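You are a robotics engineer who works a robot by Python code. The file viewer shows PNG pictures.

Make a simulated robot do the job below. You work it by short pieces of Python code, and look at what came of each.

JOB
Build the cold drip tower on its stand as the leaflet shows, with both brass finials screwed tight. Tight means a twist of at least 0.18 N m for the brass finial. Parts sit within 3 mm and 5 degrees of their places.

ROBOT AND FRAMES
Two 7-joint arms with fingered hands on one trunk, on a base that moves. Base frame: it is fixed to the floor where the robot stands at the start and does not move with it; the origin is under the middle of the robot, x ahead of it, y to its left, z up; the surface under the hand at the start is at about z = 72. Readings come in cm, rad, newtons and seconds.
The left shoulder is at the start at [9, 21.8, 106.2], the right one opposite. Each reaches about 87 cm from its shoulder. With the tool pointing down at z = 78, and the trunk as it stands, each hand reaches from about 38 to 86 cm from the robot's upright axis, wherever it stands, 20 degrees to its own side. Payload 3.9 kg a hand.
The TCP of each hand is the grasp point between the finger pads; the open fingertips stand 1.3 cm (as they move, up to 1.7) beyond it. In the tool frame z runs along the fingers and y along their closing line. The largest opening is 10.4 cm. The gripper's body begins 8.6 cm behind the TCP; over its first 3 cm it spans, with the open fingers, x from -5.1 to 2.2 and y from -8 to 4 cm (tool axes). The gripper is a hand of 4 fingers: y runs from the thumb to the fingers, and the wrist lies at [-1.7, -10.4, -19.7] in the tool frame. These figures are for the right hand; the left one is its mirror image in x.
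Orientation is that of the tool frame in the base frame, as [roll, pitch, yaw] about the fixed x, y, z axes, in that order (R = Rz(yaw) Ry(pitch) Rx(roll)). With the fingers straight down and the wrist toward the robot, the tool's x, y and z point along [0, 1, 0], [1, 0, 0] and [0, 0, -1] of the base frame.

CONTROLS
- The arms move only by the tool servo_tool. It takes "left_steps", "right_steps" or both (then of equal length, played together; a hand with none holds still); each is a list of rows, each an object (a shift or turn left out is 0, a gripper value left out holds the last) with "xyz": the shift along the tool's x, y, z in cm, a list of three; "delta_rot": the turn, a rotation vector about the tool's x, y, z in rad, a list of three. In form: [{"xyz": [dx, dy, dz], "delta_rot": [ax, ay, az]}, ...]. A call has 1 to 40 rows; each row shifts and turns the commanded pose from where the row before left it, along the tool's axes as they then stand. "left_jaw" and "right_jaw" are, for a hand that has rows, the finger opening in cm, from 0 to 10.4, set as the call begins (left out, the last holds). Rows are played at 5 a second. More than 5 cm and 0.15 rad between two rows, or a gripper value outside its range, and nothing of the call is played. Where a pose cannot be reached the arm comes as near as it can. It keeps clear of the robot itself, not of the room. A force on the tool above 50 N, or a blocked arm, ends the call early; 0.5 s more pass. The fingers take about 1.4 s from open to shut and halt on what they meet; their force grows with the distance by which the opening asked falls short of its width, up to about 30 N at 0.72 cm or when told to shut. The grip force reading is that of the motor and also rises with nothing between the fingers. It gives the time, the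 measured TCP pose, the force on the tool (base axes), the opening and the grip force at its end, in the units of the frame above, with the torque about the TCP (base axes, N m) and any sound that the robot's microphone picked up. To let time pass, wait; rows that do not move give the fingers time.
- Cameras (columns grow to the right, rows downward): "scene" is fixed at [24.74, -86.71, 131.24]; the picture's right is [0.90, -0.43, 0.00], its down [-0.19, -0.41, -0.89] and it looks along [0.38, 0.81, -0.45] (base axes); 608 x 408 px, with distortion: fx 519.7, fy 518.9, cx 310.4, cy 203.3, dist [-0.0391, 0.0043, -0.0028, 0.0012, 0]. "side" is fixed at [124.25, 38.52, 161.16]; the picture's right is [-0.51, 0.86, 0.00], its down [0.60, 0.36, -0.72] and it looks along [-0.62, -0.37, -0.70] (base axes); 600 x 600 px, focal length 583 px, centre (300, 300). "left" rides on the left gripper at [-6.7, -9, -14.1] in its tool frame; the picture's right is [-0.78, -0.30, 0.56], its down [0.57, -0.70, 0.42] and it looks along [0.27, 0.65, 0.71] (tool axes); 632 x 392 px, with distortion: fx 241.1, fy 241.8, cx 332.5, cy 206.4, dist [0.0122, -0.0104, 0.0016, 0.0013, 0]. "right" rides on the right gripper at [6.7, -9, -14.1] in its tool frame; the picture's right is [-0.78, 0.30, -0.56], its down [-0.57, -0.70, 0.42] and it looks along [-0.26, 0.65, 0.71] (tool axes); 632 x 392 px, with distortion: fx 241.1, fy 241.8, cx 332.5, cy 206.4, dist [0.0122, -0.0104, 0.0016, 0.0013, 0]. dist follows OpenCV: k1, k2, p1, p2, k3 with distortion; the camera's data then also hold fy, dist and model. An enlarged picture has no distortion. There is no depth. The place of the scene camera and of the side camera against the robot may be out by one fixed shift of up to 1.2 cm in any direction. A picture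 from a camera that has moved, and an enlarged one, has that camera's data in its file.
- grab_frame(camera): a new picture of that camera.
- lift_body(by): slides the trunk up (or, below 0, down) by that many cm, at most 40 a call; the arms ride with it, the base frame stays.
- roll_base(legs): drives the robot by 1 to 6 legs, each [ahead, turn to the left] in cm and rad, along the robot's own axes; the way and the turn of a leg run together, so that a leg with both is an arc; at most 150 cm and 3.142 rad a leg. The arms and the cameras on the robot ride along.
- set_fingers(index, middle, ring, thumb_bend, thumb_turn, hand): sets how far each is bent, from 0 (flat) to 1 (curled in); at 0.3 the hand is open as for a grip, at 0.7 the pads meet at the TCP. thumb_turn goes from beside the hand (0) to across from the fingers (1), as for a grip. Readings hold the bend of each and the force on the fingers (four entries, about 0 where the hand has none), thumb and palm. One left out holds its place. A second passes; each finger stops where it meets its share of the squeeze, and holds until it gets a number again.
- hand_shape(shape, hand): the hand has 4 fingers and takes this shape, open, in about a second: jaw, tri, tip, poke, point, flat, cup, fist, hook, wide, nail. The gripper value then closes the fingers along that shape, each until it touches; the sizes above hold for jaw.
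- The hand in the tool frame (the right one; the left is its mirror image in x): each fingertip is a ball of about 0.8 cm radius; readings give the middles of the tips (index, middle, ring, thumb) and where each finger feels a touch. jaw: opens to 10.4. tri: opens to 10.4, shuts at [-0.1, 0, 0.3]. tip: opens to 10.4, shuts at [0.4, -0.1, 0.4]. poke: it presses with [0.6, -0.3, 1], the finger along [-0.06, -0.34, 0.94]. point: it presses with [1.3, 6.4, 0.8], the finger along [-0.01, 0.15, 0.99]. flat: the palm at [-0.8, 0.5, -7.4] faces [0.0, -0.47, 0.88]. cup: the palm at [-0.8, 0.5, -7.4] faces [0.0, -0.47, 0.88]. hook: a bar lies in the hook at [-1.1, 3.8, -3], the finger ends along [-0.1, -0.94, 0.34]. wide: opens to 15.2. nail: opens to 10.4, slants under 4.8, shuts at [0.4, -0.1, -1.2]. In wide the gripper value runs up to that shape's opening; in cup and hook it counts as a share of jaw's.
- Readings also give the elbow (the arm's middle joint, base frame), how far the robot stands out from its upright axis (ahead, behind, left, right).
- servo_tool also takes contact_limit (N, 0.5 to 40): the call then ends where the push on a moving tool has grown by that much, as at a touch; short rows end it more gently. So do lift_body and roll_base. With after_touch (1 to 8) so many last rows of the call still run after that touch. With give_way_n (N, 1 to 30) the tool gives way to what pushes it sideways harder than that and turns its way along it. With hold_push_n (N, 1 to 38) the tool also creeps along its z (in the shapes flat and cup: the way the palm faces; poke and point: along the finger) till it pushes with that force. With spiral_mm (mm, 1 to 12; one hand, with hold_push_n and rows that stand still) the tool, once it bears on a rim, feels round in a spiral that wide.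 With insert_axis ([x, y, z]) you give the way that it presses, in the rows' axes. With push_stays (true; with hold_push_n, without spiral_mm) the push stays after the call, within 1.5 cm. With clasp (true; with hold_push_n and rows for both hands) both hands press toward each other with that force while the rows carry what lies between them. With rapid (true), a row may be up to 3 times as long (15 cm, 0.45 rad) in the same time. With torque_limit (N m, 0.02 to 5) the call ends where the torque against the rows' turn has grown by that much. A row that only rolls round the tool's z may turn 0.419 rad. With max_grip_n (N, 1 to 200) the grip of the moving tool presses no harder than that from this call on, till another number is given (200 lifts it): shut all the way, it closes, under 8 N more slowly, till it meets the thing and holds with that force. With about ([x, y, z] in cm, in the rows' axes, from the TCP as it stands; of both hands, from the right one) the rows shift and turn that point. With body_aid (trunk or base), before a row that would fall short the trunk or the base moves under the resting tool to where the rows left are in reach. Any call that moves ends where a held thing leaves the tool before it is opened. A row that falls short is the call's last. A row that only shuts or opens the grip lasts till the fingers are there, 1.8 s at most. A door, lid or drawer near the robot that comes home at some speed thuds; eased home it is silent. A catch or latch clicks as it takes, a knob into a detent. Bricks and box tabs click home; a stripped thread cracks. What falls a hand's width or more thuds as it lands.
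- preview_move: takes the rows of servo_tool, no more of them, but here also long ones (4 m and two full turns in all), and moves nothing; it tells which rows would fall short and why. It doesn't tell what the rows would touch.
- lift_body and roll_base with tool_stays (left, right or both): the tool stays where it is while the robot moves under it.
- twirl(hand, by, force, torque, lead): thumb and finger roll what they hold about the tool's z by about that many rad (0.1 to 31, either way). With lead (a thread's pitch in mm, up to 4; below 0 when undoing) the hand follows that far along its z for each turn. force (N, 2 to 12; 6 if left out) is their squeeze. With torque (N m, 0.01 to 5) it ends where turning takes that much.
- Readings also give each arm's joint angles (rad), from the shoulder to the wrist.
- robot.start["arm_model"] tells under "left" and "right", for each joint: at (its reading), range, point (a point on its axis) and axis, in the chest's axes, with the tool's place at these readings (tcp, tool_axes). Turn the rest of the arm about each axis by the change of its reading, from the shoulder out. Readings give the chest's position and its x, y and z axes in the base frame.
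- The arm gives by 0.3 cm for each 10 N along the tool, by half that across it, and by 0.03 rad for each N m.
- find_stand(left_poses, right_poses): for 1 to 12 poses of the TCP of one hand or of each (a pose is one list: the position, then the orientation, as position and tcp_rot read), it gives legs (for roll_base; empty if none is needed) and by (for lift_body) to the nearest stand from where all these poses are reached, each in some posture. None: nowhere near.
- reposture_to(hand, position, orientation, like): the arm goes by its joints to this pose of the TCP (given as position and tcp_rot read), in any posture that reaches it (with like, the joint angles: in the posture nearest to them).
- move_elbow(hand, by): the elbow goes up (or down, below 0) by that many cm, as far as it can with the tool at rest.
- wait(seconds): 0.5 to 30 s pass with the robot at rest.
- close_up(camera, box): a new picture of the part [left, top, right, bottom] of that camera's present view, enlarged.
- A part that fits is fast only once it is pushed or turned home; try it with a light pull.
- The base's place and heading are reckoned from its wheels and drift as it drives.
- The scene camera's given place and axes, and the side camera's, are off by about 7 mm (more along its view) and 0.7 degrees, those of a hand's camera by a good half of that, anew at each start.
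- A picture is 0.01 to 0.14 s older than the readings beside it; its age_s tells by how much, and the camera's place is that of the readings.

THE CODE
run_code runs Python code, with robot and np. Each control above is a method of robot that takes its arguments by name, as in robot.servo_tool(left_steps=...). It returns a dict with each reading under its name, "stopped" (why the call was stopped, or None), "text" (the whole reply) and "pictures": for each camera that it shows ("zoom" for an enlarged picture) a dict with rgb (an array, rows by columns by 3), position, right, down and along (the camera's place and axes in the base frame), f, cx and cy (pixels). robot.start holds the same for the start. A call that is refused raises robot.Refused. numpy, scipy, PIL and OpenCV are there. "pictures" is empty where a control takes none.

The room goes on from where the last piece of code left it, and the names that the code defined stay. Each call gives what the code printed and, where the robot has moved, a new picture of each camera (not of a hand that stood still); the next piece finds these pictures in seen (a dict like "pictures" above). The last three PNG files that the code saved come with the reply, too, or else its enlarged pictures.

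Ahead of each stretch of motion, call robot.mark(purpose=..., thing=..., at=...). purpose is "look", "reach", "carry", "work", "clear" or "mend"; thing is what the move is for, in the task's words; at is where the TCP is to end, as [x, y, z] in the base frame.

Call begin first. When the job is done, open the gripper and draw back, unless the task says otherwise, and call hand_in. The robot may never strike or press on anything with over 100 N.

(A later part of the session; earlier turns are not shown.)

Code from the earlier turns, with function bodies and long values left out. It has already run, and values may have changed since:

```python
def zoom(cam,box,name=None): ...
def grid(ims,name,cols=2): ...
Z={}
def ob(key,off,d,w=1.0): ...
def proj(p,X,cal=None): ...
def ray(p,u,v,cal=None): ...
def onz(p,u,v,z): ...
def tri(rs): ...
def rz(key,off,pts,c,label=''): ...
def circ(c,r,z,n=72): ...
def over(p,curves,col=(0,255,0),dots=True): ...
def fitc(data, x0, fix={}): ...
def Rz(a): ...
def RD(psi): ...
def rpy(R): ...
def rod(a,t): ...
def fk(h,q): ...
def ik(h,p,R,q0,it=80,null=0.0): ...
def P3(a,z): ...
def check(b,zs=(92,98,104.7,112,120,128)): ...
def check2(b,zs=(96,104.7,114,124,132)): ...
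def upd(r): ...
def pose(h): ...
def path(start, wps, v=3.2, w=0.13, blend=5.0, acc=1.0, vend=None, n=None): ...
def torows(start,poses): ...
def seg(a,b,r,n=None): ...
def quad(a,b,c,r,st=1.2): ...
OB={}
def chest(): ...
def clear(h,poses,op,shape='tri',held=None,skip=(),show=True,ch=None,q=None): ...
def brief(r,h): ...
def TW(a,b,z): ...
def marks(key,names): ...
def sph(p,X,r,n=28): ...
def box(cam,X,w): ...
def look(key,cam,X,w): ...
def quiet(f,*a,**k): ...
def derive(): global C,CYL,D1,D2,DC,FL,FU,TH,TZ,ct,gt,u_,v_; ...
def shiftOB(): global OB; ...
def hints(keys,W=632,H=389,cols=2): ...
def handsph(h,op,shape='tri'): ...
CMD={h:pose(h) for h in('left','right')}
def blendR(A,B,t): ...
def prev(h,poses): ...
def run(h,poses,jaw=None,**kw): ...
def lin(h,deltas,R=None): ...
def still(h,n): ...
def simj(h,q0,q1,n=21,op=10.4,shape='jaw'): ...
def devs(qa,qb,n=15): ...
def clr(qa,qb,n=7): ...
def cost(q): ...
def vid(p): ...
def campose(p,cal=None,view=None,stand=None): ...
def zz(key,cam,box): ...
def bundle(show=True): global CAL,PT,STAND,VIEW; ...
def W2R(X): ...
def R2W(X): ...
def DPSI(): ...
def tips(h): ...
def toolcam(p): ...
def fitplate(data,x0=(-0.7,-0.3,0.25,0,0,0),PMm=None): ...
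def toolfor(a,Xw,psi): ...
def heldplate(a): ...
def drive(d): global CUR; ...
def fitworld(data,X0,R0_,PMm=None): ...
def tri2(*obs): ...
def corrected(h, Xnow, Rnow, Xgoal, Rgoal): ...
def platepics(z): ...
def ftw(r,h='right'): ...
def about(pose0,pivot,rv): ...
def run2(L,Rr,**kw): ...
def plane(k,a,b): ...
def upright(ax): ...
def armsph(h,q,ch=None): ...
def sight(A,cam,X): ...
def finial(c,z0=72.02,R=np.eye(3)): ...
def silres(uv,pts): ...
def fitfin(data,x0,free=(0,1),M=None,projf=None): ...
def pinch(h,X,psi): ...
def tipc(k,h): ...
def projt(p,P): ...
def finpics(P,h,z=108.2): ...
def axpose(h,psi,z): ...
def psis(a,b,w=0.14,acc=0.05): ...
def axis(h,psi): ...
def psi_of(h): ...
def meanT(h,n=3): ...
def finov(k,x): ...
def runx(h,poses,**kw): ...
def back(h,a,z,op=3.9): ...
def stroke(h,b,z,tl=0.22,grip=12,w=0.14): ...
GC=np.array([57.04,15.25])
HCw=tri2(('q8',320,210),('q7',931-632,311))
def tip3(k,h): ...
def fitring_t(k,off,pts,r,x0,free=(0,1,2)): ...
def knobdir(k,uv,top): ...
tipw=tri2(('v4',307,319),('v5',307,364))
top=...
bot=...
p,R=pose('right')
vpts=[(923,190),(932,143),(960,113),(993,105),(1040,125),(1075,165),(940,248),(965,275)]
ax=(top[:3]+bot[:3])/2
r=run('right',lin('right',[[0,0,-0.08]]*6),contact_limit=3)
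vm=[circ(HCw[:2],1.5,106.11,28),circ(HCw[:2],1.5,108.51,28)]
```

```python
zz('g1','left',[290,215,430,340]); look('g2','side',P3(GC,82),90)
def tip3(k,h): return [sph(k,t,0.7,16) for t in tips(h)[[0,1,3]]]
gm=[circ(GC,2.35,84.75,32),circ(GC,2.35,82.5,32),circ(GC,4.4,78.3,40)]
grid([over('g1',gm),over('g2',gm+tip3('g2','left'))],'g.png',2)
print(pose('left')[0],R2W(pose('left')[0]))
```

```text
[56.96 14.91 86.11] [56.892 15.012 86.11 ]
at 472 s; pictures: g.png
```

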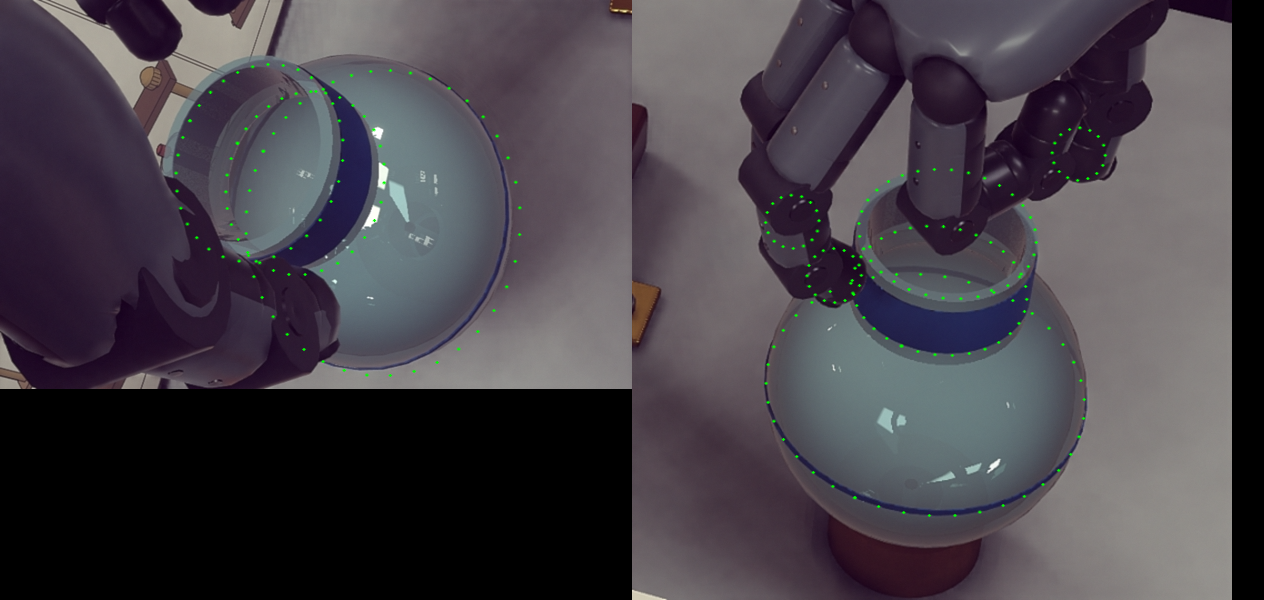

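```python
OB['valve']=np.array([[*P3(HCw,107.3),1.6]]); OB['block']=np.array([[64.42,-28.16,72.5,3.0]])
LC=np.array([48.80,-29.05])
p0=CMD['right'][0]; hlid=W2R(P3(LC,77.6))-RD(55)@np.array([-0.11,0,0])
W=[(p0+[0,0,5.5],None),(np.array([49.5,-22,114.]),RD(72)),(np.array([48.8,-29.5,98.]),RD(60)),(hlid,RD(55))]
Rp=path(CMD['right'],W,v=3.4,acc=0.8,blend=6); print(len(Rp))
clear('right',Rp,4.0,'tri'); 
CMD['left']=(pose('left')[0],RD(-35)); tl=CMD['left'][0]+RD(-35)@np.array([0.19,0.03,0]); tl[2]=83.5
Lp=path(CMD['left'],[(tl,None)],n=7,acc=0.2); Lp=[CMD['left']]*(len(Rp)-7)+Lp
pr=robot.preview_move(left_steps=torows(CMD['left'],Lp),right_steps=torows(CMD['right'],Rp)); print(pr['text'][:200])
if 'every row is in reach' in pr['text']:
    robot.mark(purpose='clear',thing='brass valve',at=list(p0+[0,0,5.5]))
    r=run('right',still('right',2),jaw=4.0)
    robot.mark(purpose='reach',thing='dark lid and glass globe',at=list(hlid))
    Rp=path(CMD['right'],W,n=len(Lp),v=3.4,acc=0.8,blend=6)
    r=run2(Lp,Rp)
    zz('g1','left',[270,205,420,298]); look('d1','right',P3(LC,75),130); look('v4','scene',P3(HCw,107),44); look('v5','side',P3(HCw,107.5),44)
    grid([Z['g1']['rgb'],Z['d1']['rgb'],over('v4',vm),over('v5',vm)],'g.png',2)
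```

```text
22
22 rows; near: {('hand', 'valve'): (0.3, 0), ('hand', 'top'): (0.9, 0), ('hand', 'finR'): (3.3, 0), ('hand', 'finL'): (2.9, 0), ('hand', 'lid'): (1.5, 21)} | joint margin 0.32 err 0.00 arm low 91 q [ 0.881  1.778 -1.157  2.185  1.948 -0.6   -0.547]
every row is in reach
left fingertips at the last pose, as now bent (base frame): [[59.8, 12.0, 83.2], [61.0, 13.7, 83.2], [58.2, 17.9, 89.0], [53.7, 17.4, 83.3]]
right fingertips at the last pose, as
t 474.1 stop: None | p [ 56.21  -7.85 107.81] psi 85.10 z-axis [ 0.001 -0.002 -1.   ] F [0.7, 0.7, 0.4] T [-0.01, 0.0, 0.0] open 3.98 grip 0.1 [0.1, 0.1, 0.1, 0.1, 0.1, 0.0]
   tips [[0.87, 2.77, 0.45], [-1.14, 2.79, 0.4], [-2.96, -0.72, -5.38], [-0.02, -2.89, 0.35]] q [1.988, 1.166, -1.468, 1.581, 2.466, -1.239, -0.667] chest [0.88, 0.19, 104.87]
    {'left_mean force': [0.04, 0.05, 0.01], 'right_mean force': [0.05, -0.39, 0.53], "right joints allow a turn about the tool's z of": [3.491, -1.047]}
t 478.9 stop: None | p [57.03 15.03 83.54] psi -34.99 z-axis [-0.001  0.006 -1.   ] F [-0.1, -0.2, -0.3] T [0.04, 0.03, 0.01] open 6.47 grip 0.0 [0.1, 0.0, 0.0, 0.0, 0.0, 0.0]
   tips [[-1.0, 4.05, 0.37], [1.16, 3.98, 0.35], [3.0, -0.73, -5.42], [0.04, -4.07, 0.3]] q [1.623, 1.426, -1.798, 2.178, 1.208, -0.599, 0.7] chest [0.9, 0.18, 104.91]
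    {"left joints allow a turn about the tool's z of": [3.316, -2.443], "right joints allow a turn about the tool's z of": [0.0, -2.967]}
F(u,v,z) [-0.14 -0.18 -0.3 ] T(u,v,z) [0.045 0.022 0.01 ]
t 478.9 stop: None | p [ 48.72 -29.2   77.49] psi 55.13 z-axis [ 0.002  0.001 -1.   ] F [1.0, 0.3, -0.5] T [-0.01, -0.02, 0.01] open 3.99 grip 0.1 [0.1, 0.0, 0.0, 0.1, 0.0, 0.0]
   tips [[0.87, 2.77, 0.45], [-1.14, 2.79, 0.4], [-2.96, -0.72, -5.38], [-0.02, -2.89, 0.35]] q [1.557, 1.77, -1.89, 2.173, 2.028, -0.522, -0.62] chest [0.9, 0.18, 104.91]
    {"left joints allow a turn about the tool's z of": [3.316, -2.443], "right joints allow a turn about the tool's z of": [0.0, -2.967]}
F(u,v,z) [ 1.04  0.1  -0.5 ] T(u,v,z) [-0.014 -0.018  0.01 ]
at 479 s; pictures: scene, right, left, side, g.png
```

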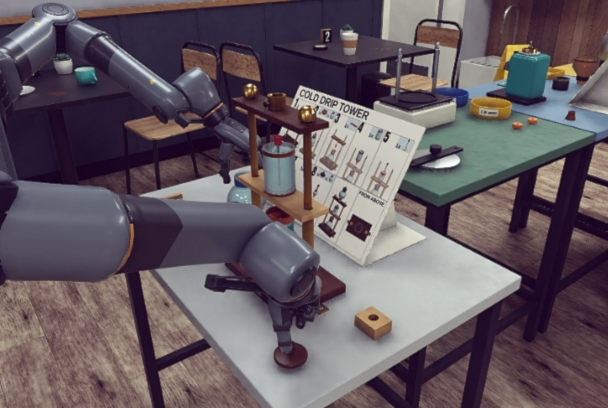

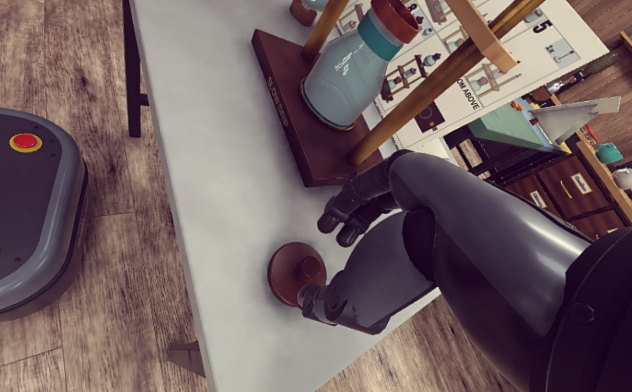

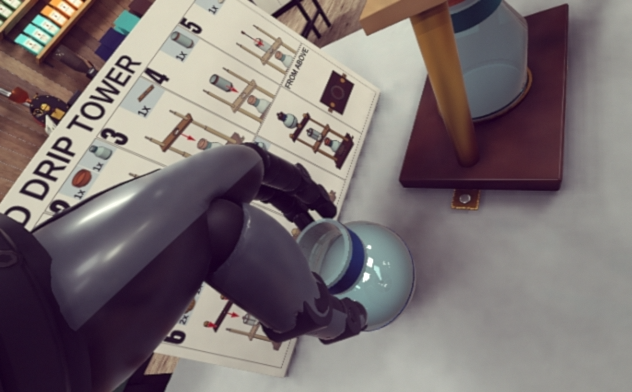

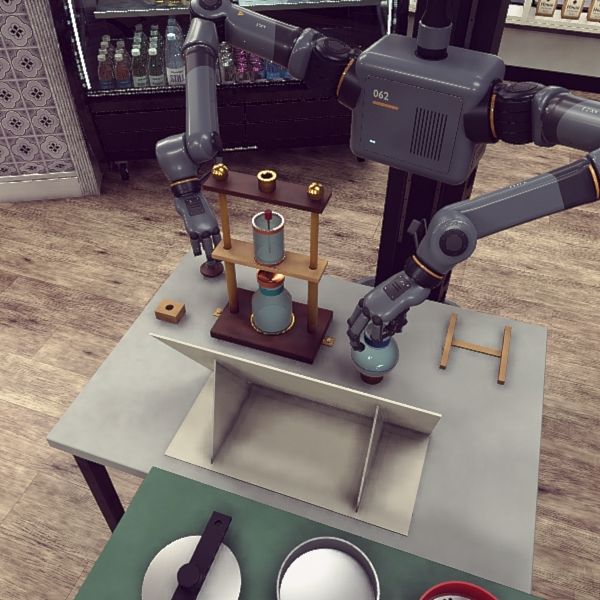

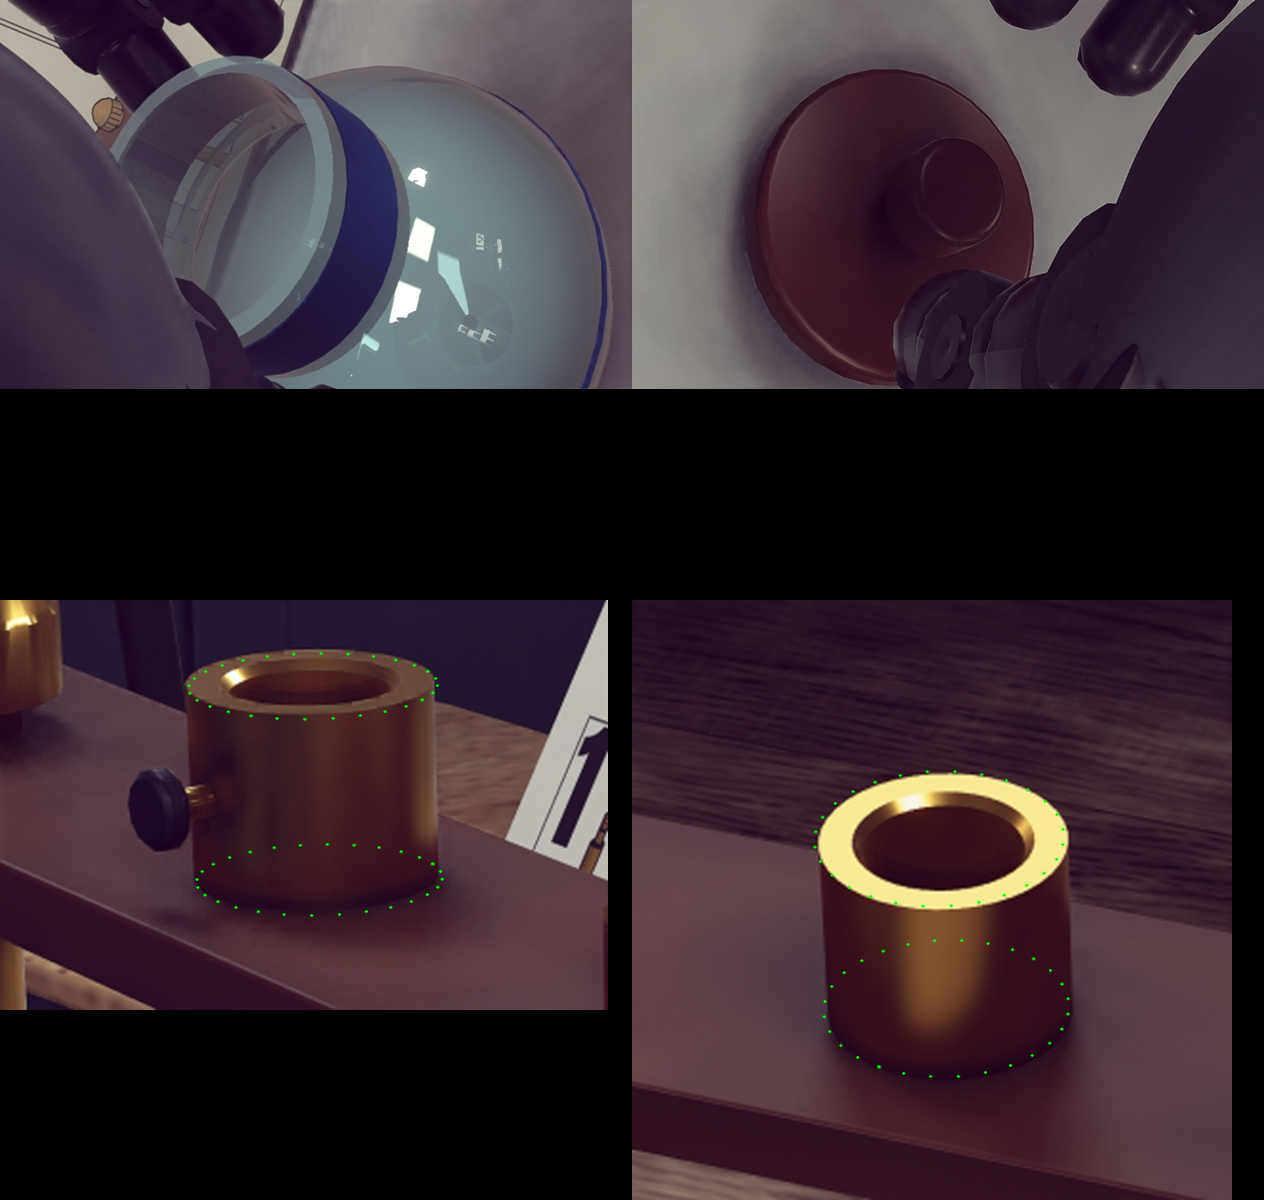

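```python
SK=fitc([('v4',(0,600),[(185,686),(220,660),(310,649),(400,659),(435,681),(400,704),(310,714),(220,707)]),('v5',(632,600),[(818,841),(855,792),(945,772),(1030,790),(1069,838),(1030,890),(940,910),(855,890)])],(56.27,-7.85,108.5,1.5))
gpts=[(112,148),(150,103),(195,68),(240,56),(290,73),(322,115),(333,175),(322,240),(290,295),(250,338)]
for zt in(-1.4,-1.2): fitring_t('g1',(0,0),gpts,2.38,(0,0,zt),(0,1))
fitring_t('g1',(0,0),gpts,2.38,(0,0,-1.2))
dpts=[(765,205),(775,150),(810,97),(870,70),(930,77),(990,115),(1025,175),(1033,240),(775,285),(810,340)]
fitring_t('d1',(632,0),dpts,2.66,(0,0,4.2)); fitring_t('d1',(632,0),dpts,2.66,(0,0,4.2),(0,1))
kpts=[(912,185),(925,150),(955,138),(990,155),(1004,195),(990,232),(960,244),(925,225)]
fitring_t('d1',(632,0),kpts,0.83,(0,0,2.25),(0,1))
```

```text
fit [ 56.289  -7.747 108.527   1.513] rms 0.026903839182830593
ring in tool [ 0.103  0.012 -1.4  ] rms 0.034
ring in tool [ 0.172  0.162 -1.2  ] rms 0.049
ring in tool [ 0.088 -0.021 -1.444] rms 0.033
ring in tool [-0.081 -0.036  4.236] rms 0.032
ring in tool [-0.072 -0.055  4.2  ] rms 0.032
ring in tool [-0.    -0.094  2.25 ] rms 0.031
at 479 s; pictures: none, as the robot has not moved
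```

```python
CMD['right']=(pose('right')[0],CMD['right'][1]); CMD['left']=(pose('left')[0],CMD['left'][1])
trr=CMD['right'][0]+RD(55)@np.array([0.05,-0.05,0])+[0,0,-2.33]
Rp=path(CMD['right'],[(trr,None)],n=6,acc=0.2)
r=run2(still('left',6),Rp,left_jaw=0,right_jaw=3.0,max_grip_n=19)
zz('g1a','left',[270,205,420,298]); zz('d1','right',[255,215,385,295])
print(r['left_grasp_force'])
if r['left_grasp_force']>12:
    robot.mark(purpose='carry',thing='glass globe',at=[56.3,-7.9,118.3])
    r=run('left',lin('left',[[0,0,z] for z in(0.1,0.25,0.45,0.6,0.7,0.7,0.7,0.6,0.4)]),contact_limit=10); ftw(r,'left')
    zz('g1','left',[270,205,420,298]); zz('g3','left',[340,225,440,325]); look('g2','side',P3(GC,80),110)
    grid([Z[k]['rgb'] for k in('g1a','g1','d1','g2')],'g.png',2)
```

```text
t 480.5 stop: None | p [57.   15.02 83.57] psi -34.99 z-axis [-0.001  0.006 -1.   ] F [-0.5, -0.5, -0.1] T [0.0, 0.02, 0.0] open 4.03 grip 19.2 [7.9, 8.6, 0.0, 0.0, 16.0, 0.0]
   tips [[-0.85, 2.7, 0.38], [1.07, 2.78, 0.44], [2.98, -0.77, -5.81], [0.01, -2.94, 0.25]] q [1.625, 1.426, -1.798, 2.178, 1.21, -0.599, 0.7] chest [0.88, 0.18, 104.91]
    {'left_touch': [[-0.79, 2.21, 0.45], [1.04, 2.27, 0.44], None, [0.13, -2.51, 0.35]], "left joints allow a turn about the tool's z of": [3.316, -2.443], "right joints allow a turn about the tool's z of": [0.0, -2.967]}
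F(u,v,z) [-0.59 -0.39 -0.1 ] T(u,v,z) [0.004 0.02  0.   ]
t 480.5 stop: None | p [ 48.72 -29.12  75.3 ] psi 55.13 z-axis [ 0.002  0.001 -1.   ] F [-0.6, 0.4, -0.9] T [0.02, 0.03, -0.01] open 2.88 grip 0.1 [0.1, 0.0, 0.0, 0.0, 0.1, 0.0]
   tips [[0.96, 2.29, 0.43], [-1.13, 2.31, 0.44], [-2.96, -0.72, -5.38], [0.05, -2.46, 0.36]] q [1.511, 1.728, -1.904, 2.154, 2.005, -0.463, -0.627] chest [0.88, 0.18, 104.91]
    {'left_touch': [[-0.79, 2.21, 0.45], [1.04, 2.27, 0.44], None, [0.13, -2.51, 0.35]], "left joints allow a turn about the tool's z of": [3.316, -2.443], "right joints allow a turn about the tool's z of": [0.0, -2.967]}
F(u,v,z) [-0.51  0.51 -0.9 ] T(u,v,z) [ 0.025  0.026 -0.01 ]
19.2
t 482.9 stop: None | p [57.16 15.03 88.02] psi -35.00 z-axis [-0.001  0.005 -1.   ] F [1.0, 0.5, -0.3] T [-0.02, -0.03, -0.03] open 3.96 grip 18.9 [9.7, 9.5, 0.1, 0.1, 18.2, 0.0]
   tips [[-0.85, 2.7, 0.38], [1.11, 2.66, 0.36], [3.01, -0.37, -6.38], [0.03, -3.06, 0.29]] q [1.7, 1.466, -1.738, 2.192, 1.374, -0.677, 0.609] chest [0.89, 0.18, 104.91]
    {'left_touch': [[-0.62, 2.18, 0.42], [1.06, 2.15, 0.45], None, [0.1, -2.5, 0.32]], "left joints allow a turn about the tool's z of": [3.316, -2.443]}
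F(u,v,z) [ 1.08  0.3  -0.3 ] T(u,v,z) [-0.025 -0.026 -0.03 ]
at 483 s; pictures: scene, right, left, side, g.png
```

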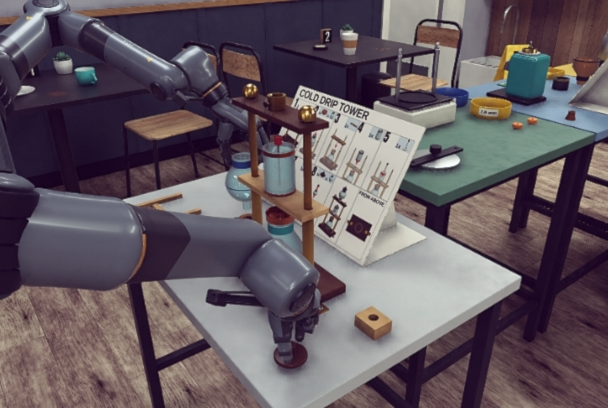

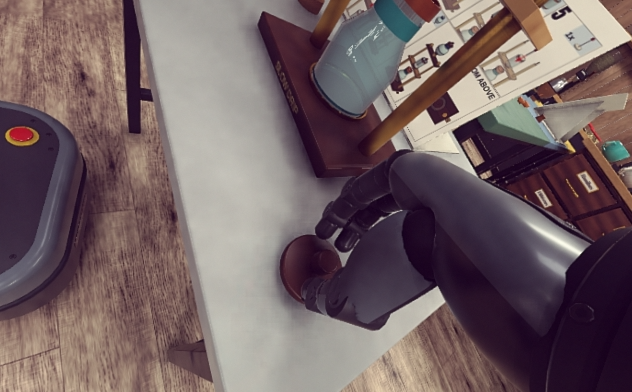

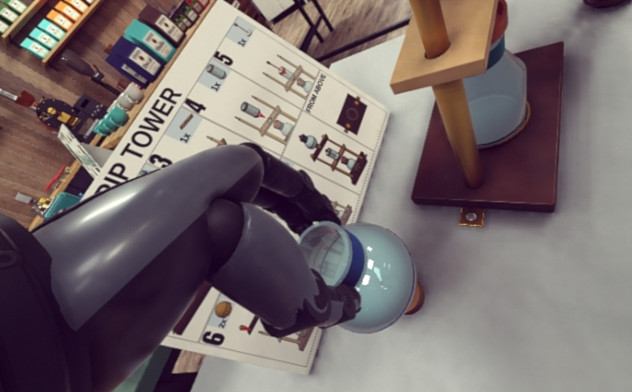

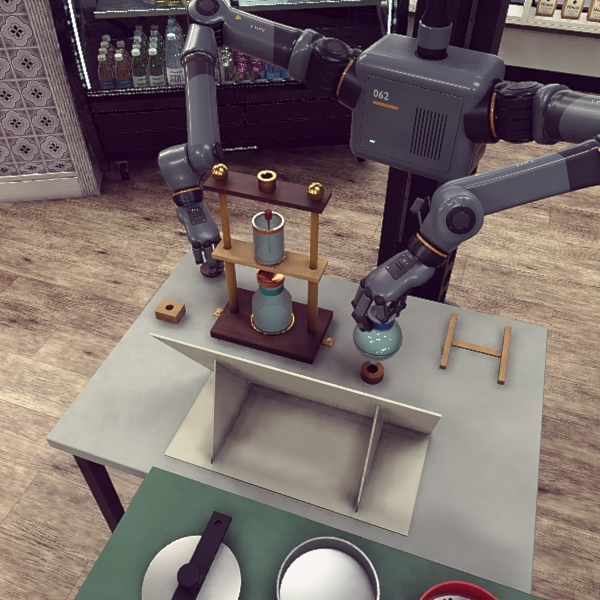

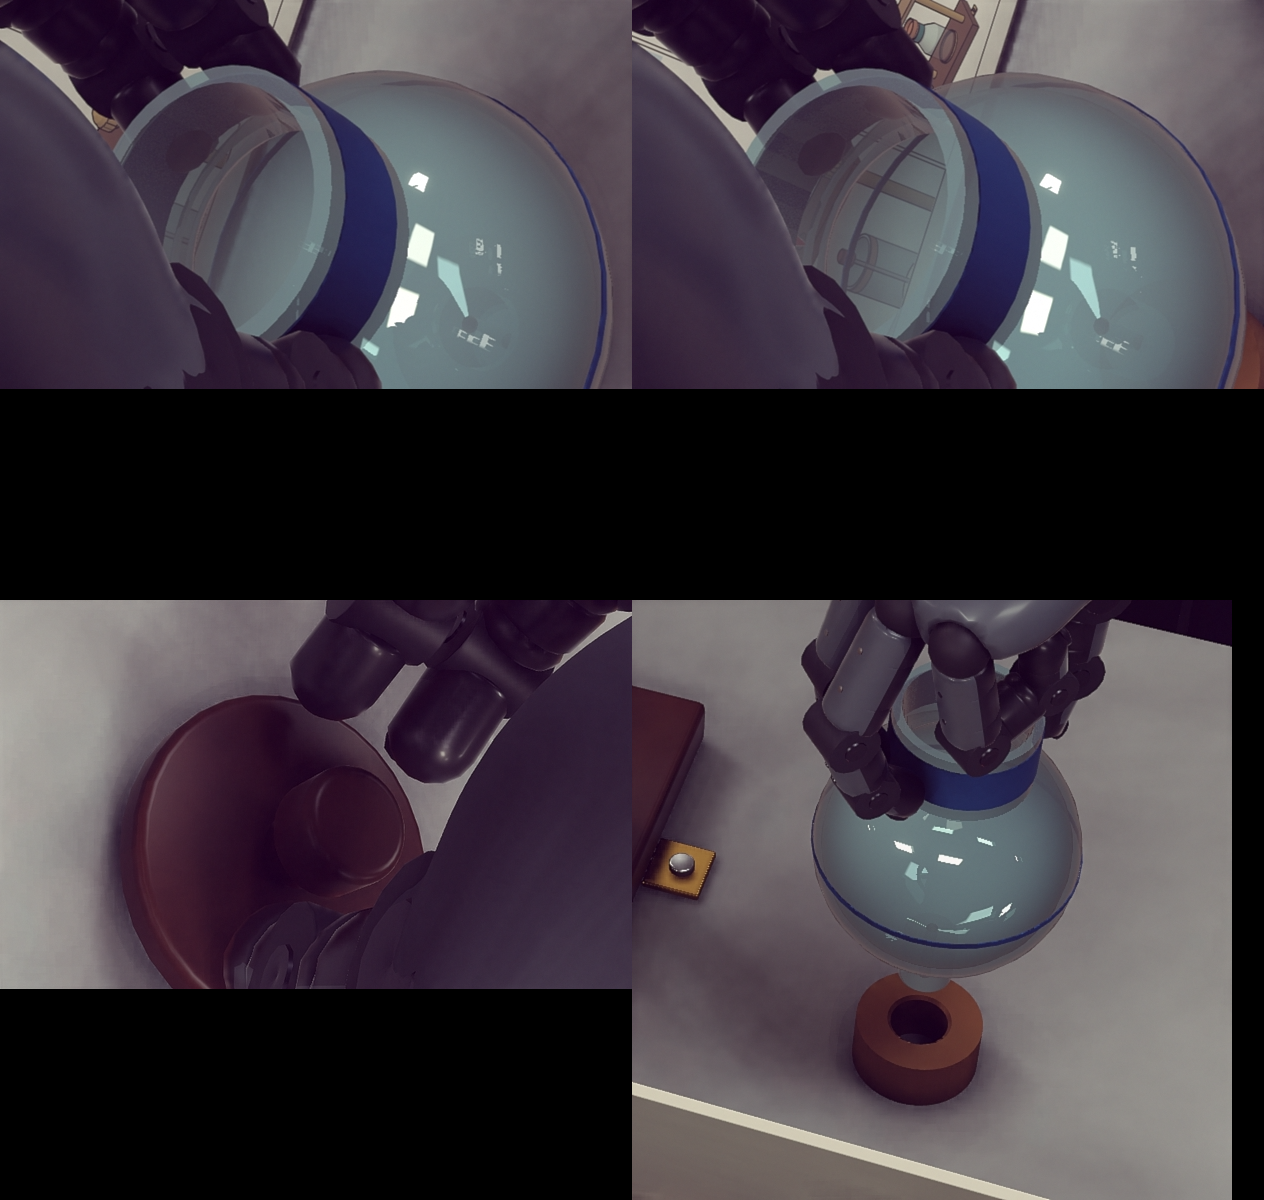

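```python
look('g4','scene',[57.15,15.25,78],60); grid([Z['g4']['rgb']],'g.png',1)
p,R=pose('left'); axw=R2W(p+R@np.array([0.08,-0.12,0]))
zs=[(abs(proj(Z['g2'],circ(axw[:2],0.82,z,60))[:,1].max()-392.5),z) for z in np.arange(75,79,0.02)]; zb=min(zs)[1]; print('stem bottom',zb,'below TCP',p[2]-zb)
stem=np.array([0.08,-0.1,p[2]-zb]); Rg=RD(-35)
hgl=W2R(P3(SK[:2],109.6))-Rg@stem; print(hgl)
glb=np.array([[0,0,5.3,4.45],[0,0,10.6,0.9],[0,0,0,2.5]])
p0=CMD['left'][0]
Lp=path(CMD['left'],[(np.array([57,15.2,112.]),None),(np.array([56.8,10,hgl[2]+3]),None),(hgl+[0,0,2.8],Rg),(hgl,Rg)],v=2.6,acc=0.55,blend=6); print(len(Lp))
clear('left',Lp,4,'tri',held=glb,skip=('globe',)); prev('left',Lp)
```

```text
stem bottom 76.33999999999973 below TCP 11.680000000000263
[ 56.362  -7.97  121.28 ]
27
27 rows; near: {('held', 'valve'): (0.9, 26), ('held', 'top'): (3.7, 26)} | joint margin 0.32 err 0.00 arm low 100 q [ 2.085  0.738 -1.137  1.416  1.739 -1.436  0.646]
preview: every row is in reach
at 483 s; pictures: scene, side, g.png
```

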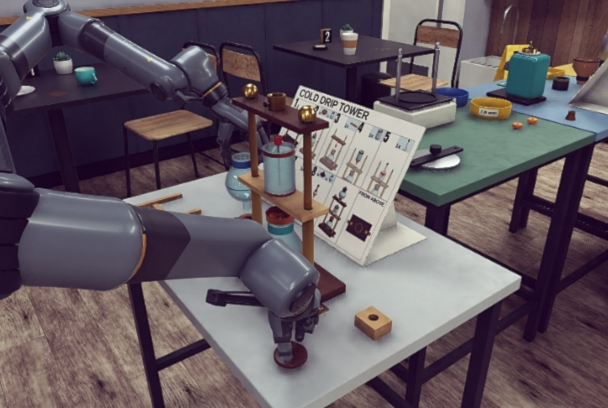

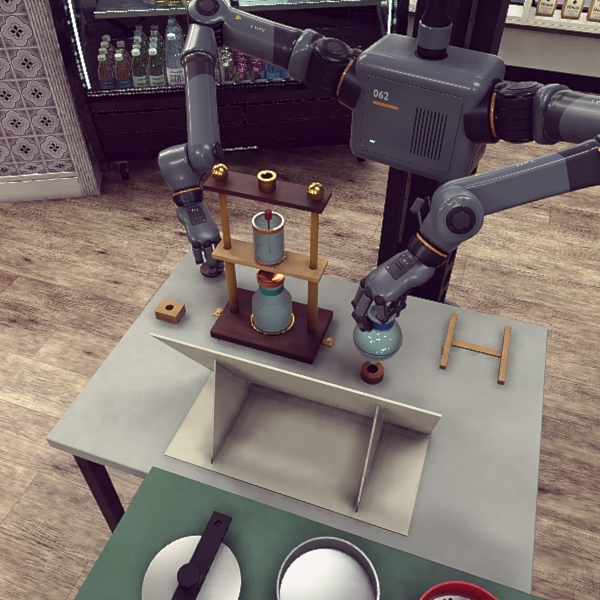

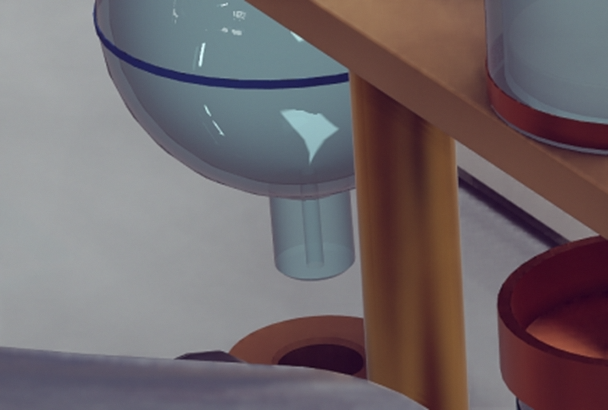

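```python
sb=fitc([('g4',(0,0),[(275,262),(285,274),(315,280),(345,273),(355,260)]),('g2',(632,600),[(901,980),(912,989),(927,993),(943,989)])],(57.15,15.25,76.5,0.82),{3:0.82})
print('axis at neck',axw)
zb=min(sb[2],76.7); stem=np.array([0.08,-0.1,p[2]-zb]); hgl=W2R(P3(SK[:2],109.5))-Rg@stem; print(stem,hgl)
Lp=path(CMD['left'],[(np.array([57,15.2,112.]),None),(np.array([56.8,10,hgl[2]+3]),None),(hgl+[0,0,2.8],Rg),(hgl,Rg)],v=2.6,acc=0.55,blend=6)
r=run('left',Lp); ftw(r,'left')
zz('g1b','left',[270,205,420,298]); look('s1','scene',P3(SK[:2],110),50); look('s2','side',P3(SK[:2],110),50); look('s3','scene',P3(SK[:2],116),130); look('s4','side',P3(SK[:2],116),110)
grid([Z[k]['rgb'] for k in('s1','s3','s2','s4')],'g.png',2); grid([Z['g1']['rgb'],Z['g1b']['rgb']],'g2.png',2)
```

```text
fit [57.243 15.315 76.525  0.82 ] rms 0.0599831822240076
axis at neck [57.039 15.266 88.021]
[ 0.08  -0.1   11.495] [ 56.362  -7.97  120.995]
t 488.9 stop: None | p [ 56.37  -8.01 120.9 ] psi -35.00 z-axis [-0.001  0.005 -1.   ] F [0.6, 0.2, -1.1] T [0.01, -0.01, 0.03] open 3.86 grip 19.5 [8.3, 10.8, 0.0, 0.0, 18.2, 0.1]
   tips [[-0.85, 2.7, 0.38], [1.11, 2.66, 0.36], [3.01, -0.37, -6.38], [0.07, -3.08, 0.2]] q [2.281, 0.782, -1.431, 1.41, 1.96, -1.274, 0.595] chest [0.88, 0.17, 104.89]
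    {'left_touch': [[-0.65, 2.21, 0.41], [1.03, 2.09, 0.37], None, [0.1, -2.57, 0.35]], "left joints allow a turn about the tool's z of": [1.222, -1.396]}
F(u,v,z) [ 0.63  0.08 -1.1 ] T(u,v,z) [ 0.008 -0.012  0.03 ]
at 489 s; pictures: scene, left, side, g.png, g2.png
```

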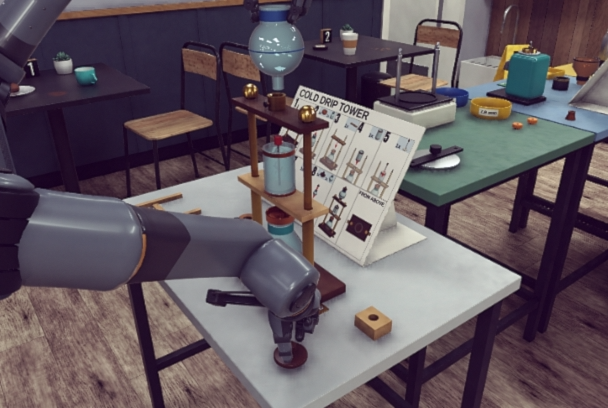

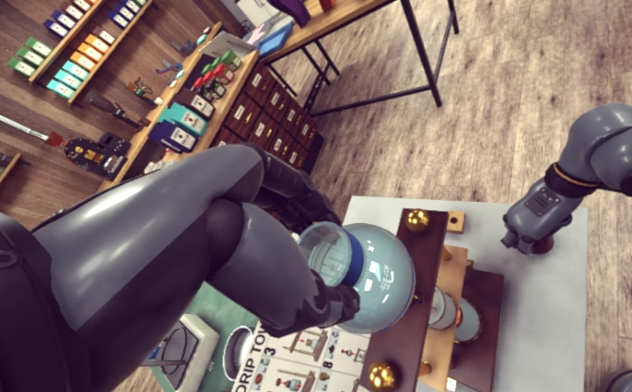

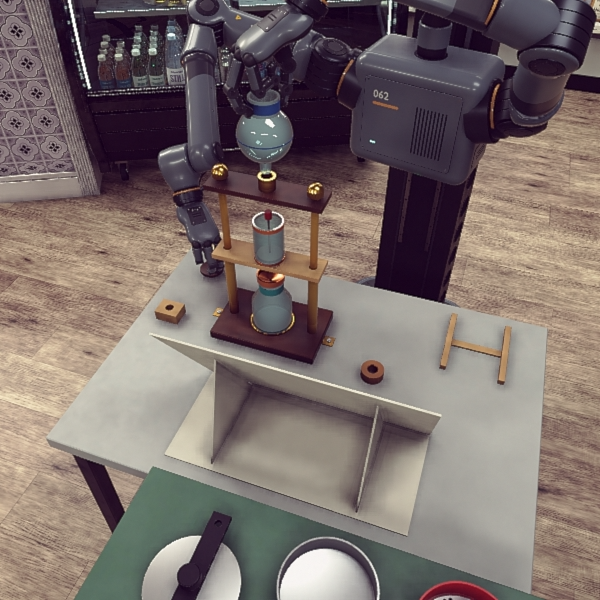

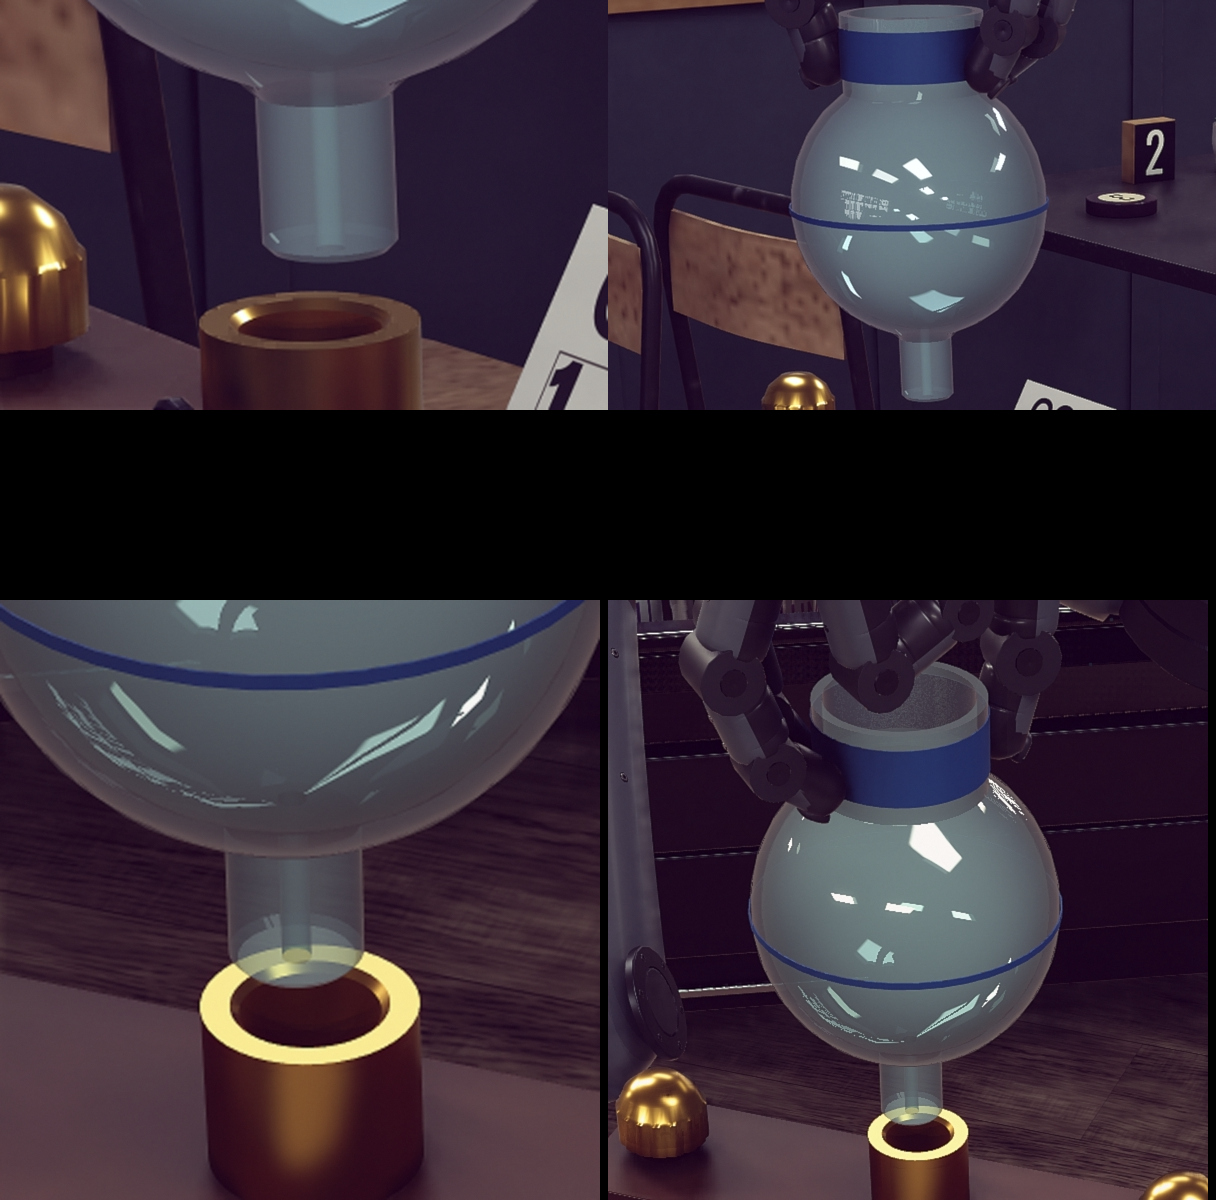

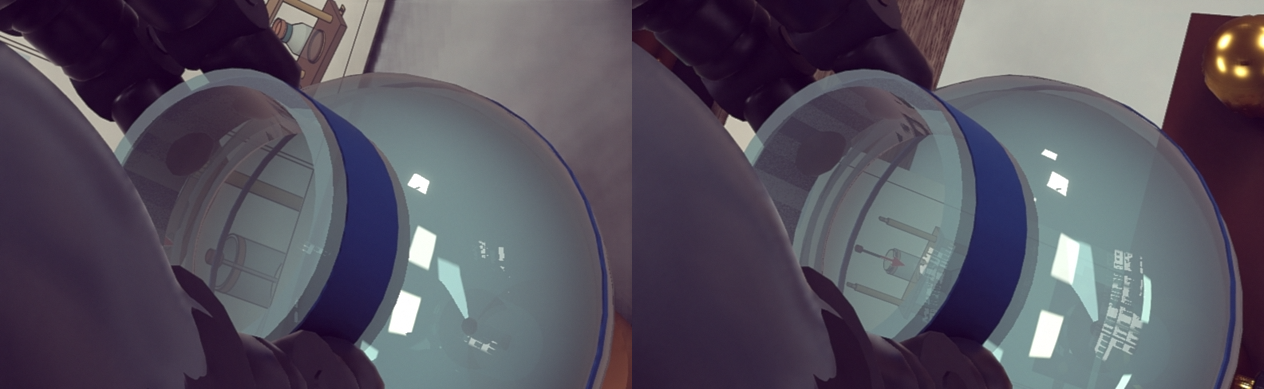

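```python
sb=tri2(('s1',331,247),('s2',297,355)); sk=tri2(('s1',310,320),('s2',310,403)); nk=tri2(('s3',909-608,14),('s4',899-608,98)); eq=tri2(('s3',919-608,208),('s4',905-608,312))
print(sb,sk,nk,eq); ax=(nk-sb)/np.linalg.norm(nk-sb); print('tilt deg',np.degrees(ax[:2]),'offset',sk-sb)
ims=[over(k,[circ(sb[:2],0.92,sb[2]+0.1,24),circ(nk[:2],2.38,nk[2],32),circ(eq[:2],4.45,eq[2],40)]) for k in('s3','s4')]
grid(ims,'g.png',2)
```

```text
[ 56.638  -7.708 109.478] [ 56.287  -7.76  108.528] [ 56.431  -7.678 122.202] [ 56.571  -7.678 115.934]
tilt deg [-0.932  0.136] offset [-0.351 -0.051 -0.949]
at 489 s; pictures: g.png
```

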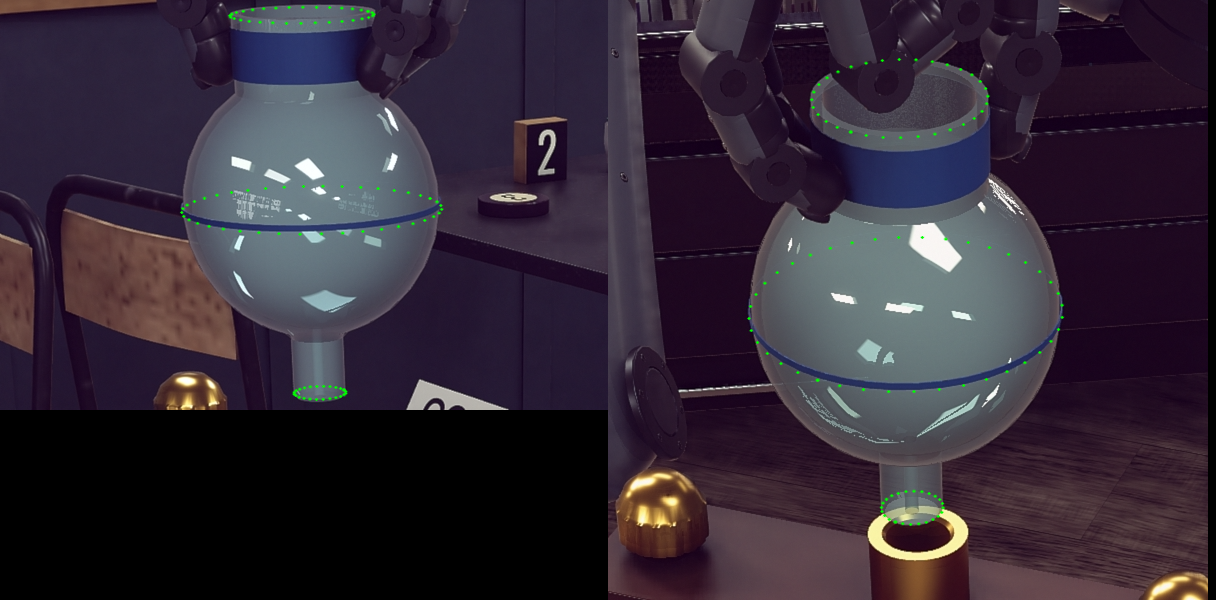

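```python
rv=np.cross(ax,[0,0,1]); pm=pose('left')[0]; arm=np.array([sb[0]-nk[0],sb[1]-nk[1],0])*0.9+[0,0,-11.45]
p1,R1=about(CMD['left'],CMD['left'][0]+arm,rv); p1=p1+[sk[0]-sb[0],sk[1]-sb[1],-0.68]; print(p1-CMD['left'][0],np.degrees(rv))
r=runx('left',path(CMD['left'],[(p1,R1)],n=3,acc=0.3)); ftw(r,'left')
look('s1','scene',P3(SK[:2],109.3),40); look('s2','side',P3(SK[:2],109.3),40); look('s3','scene',P3(SK[:2],116),130); look('s4','side',P3(SK[:2],116),110)
grid([Z[k]['rgb'] for k in('s1','s3','s2','s4')],'g.png',2)
```

```text
[-0.165 -0.079 -0.678] [ 0.136  0.932 -0.   ]
t 490.0 stop: None | p [ 56.21  -8.05 120.24] psi -34.94 z-axis [-0.01   0.004 -1.   ] F [0.1, 0.3, -0.5] T [-0.03, 0.03, -0.02] open 3.88 grip 19.4 [8.8, 10.1, 0.1, 0.0, 17.9, 0.0]
   tips [[-0.85, 2.7, 0.38], [1.11, 2.66, 0.36], [3.01, -0.37, -6.38], [0.0, -3.17, 0.28]] q [2.272, 0.792, -1.429, 1.435, 1.962, -1.267, 0.609] chest [0.88, 0.17, 104.89]
    {'left_touch': [[-0.68, 2.24, 0.38], [1.08, 2.18, 0.4], None, [0.1, -2.49, 0.31]], "left joints allow a turn about the tool's z of": [1.222, -1.396]}
F(u,v,z) [ 0.16  0.27 -0.5 ] T(u,v,z) [-0.024  0.035 -0.02 ]
at 490 s; pictures: scene, left, side, g.png
```

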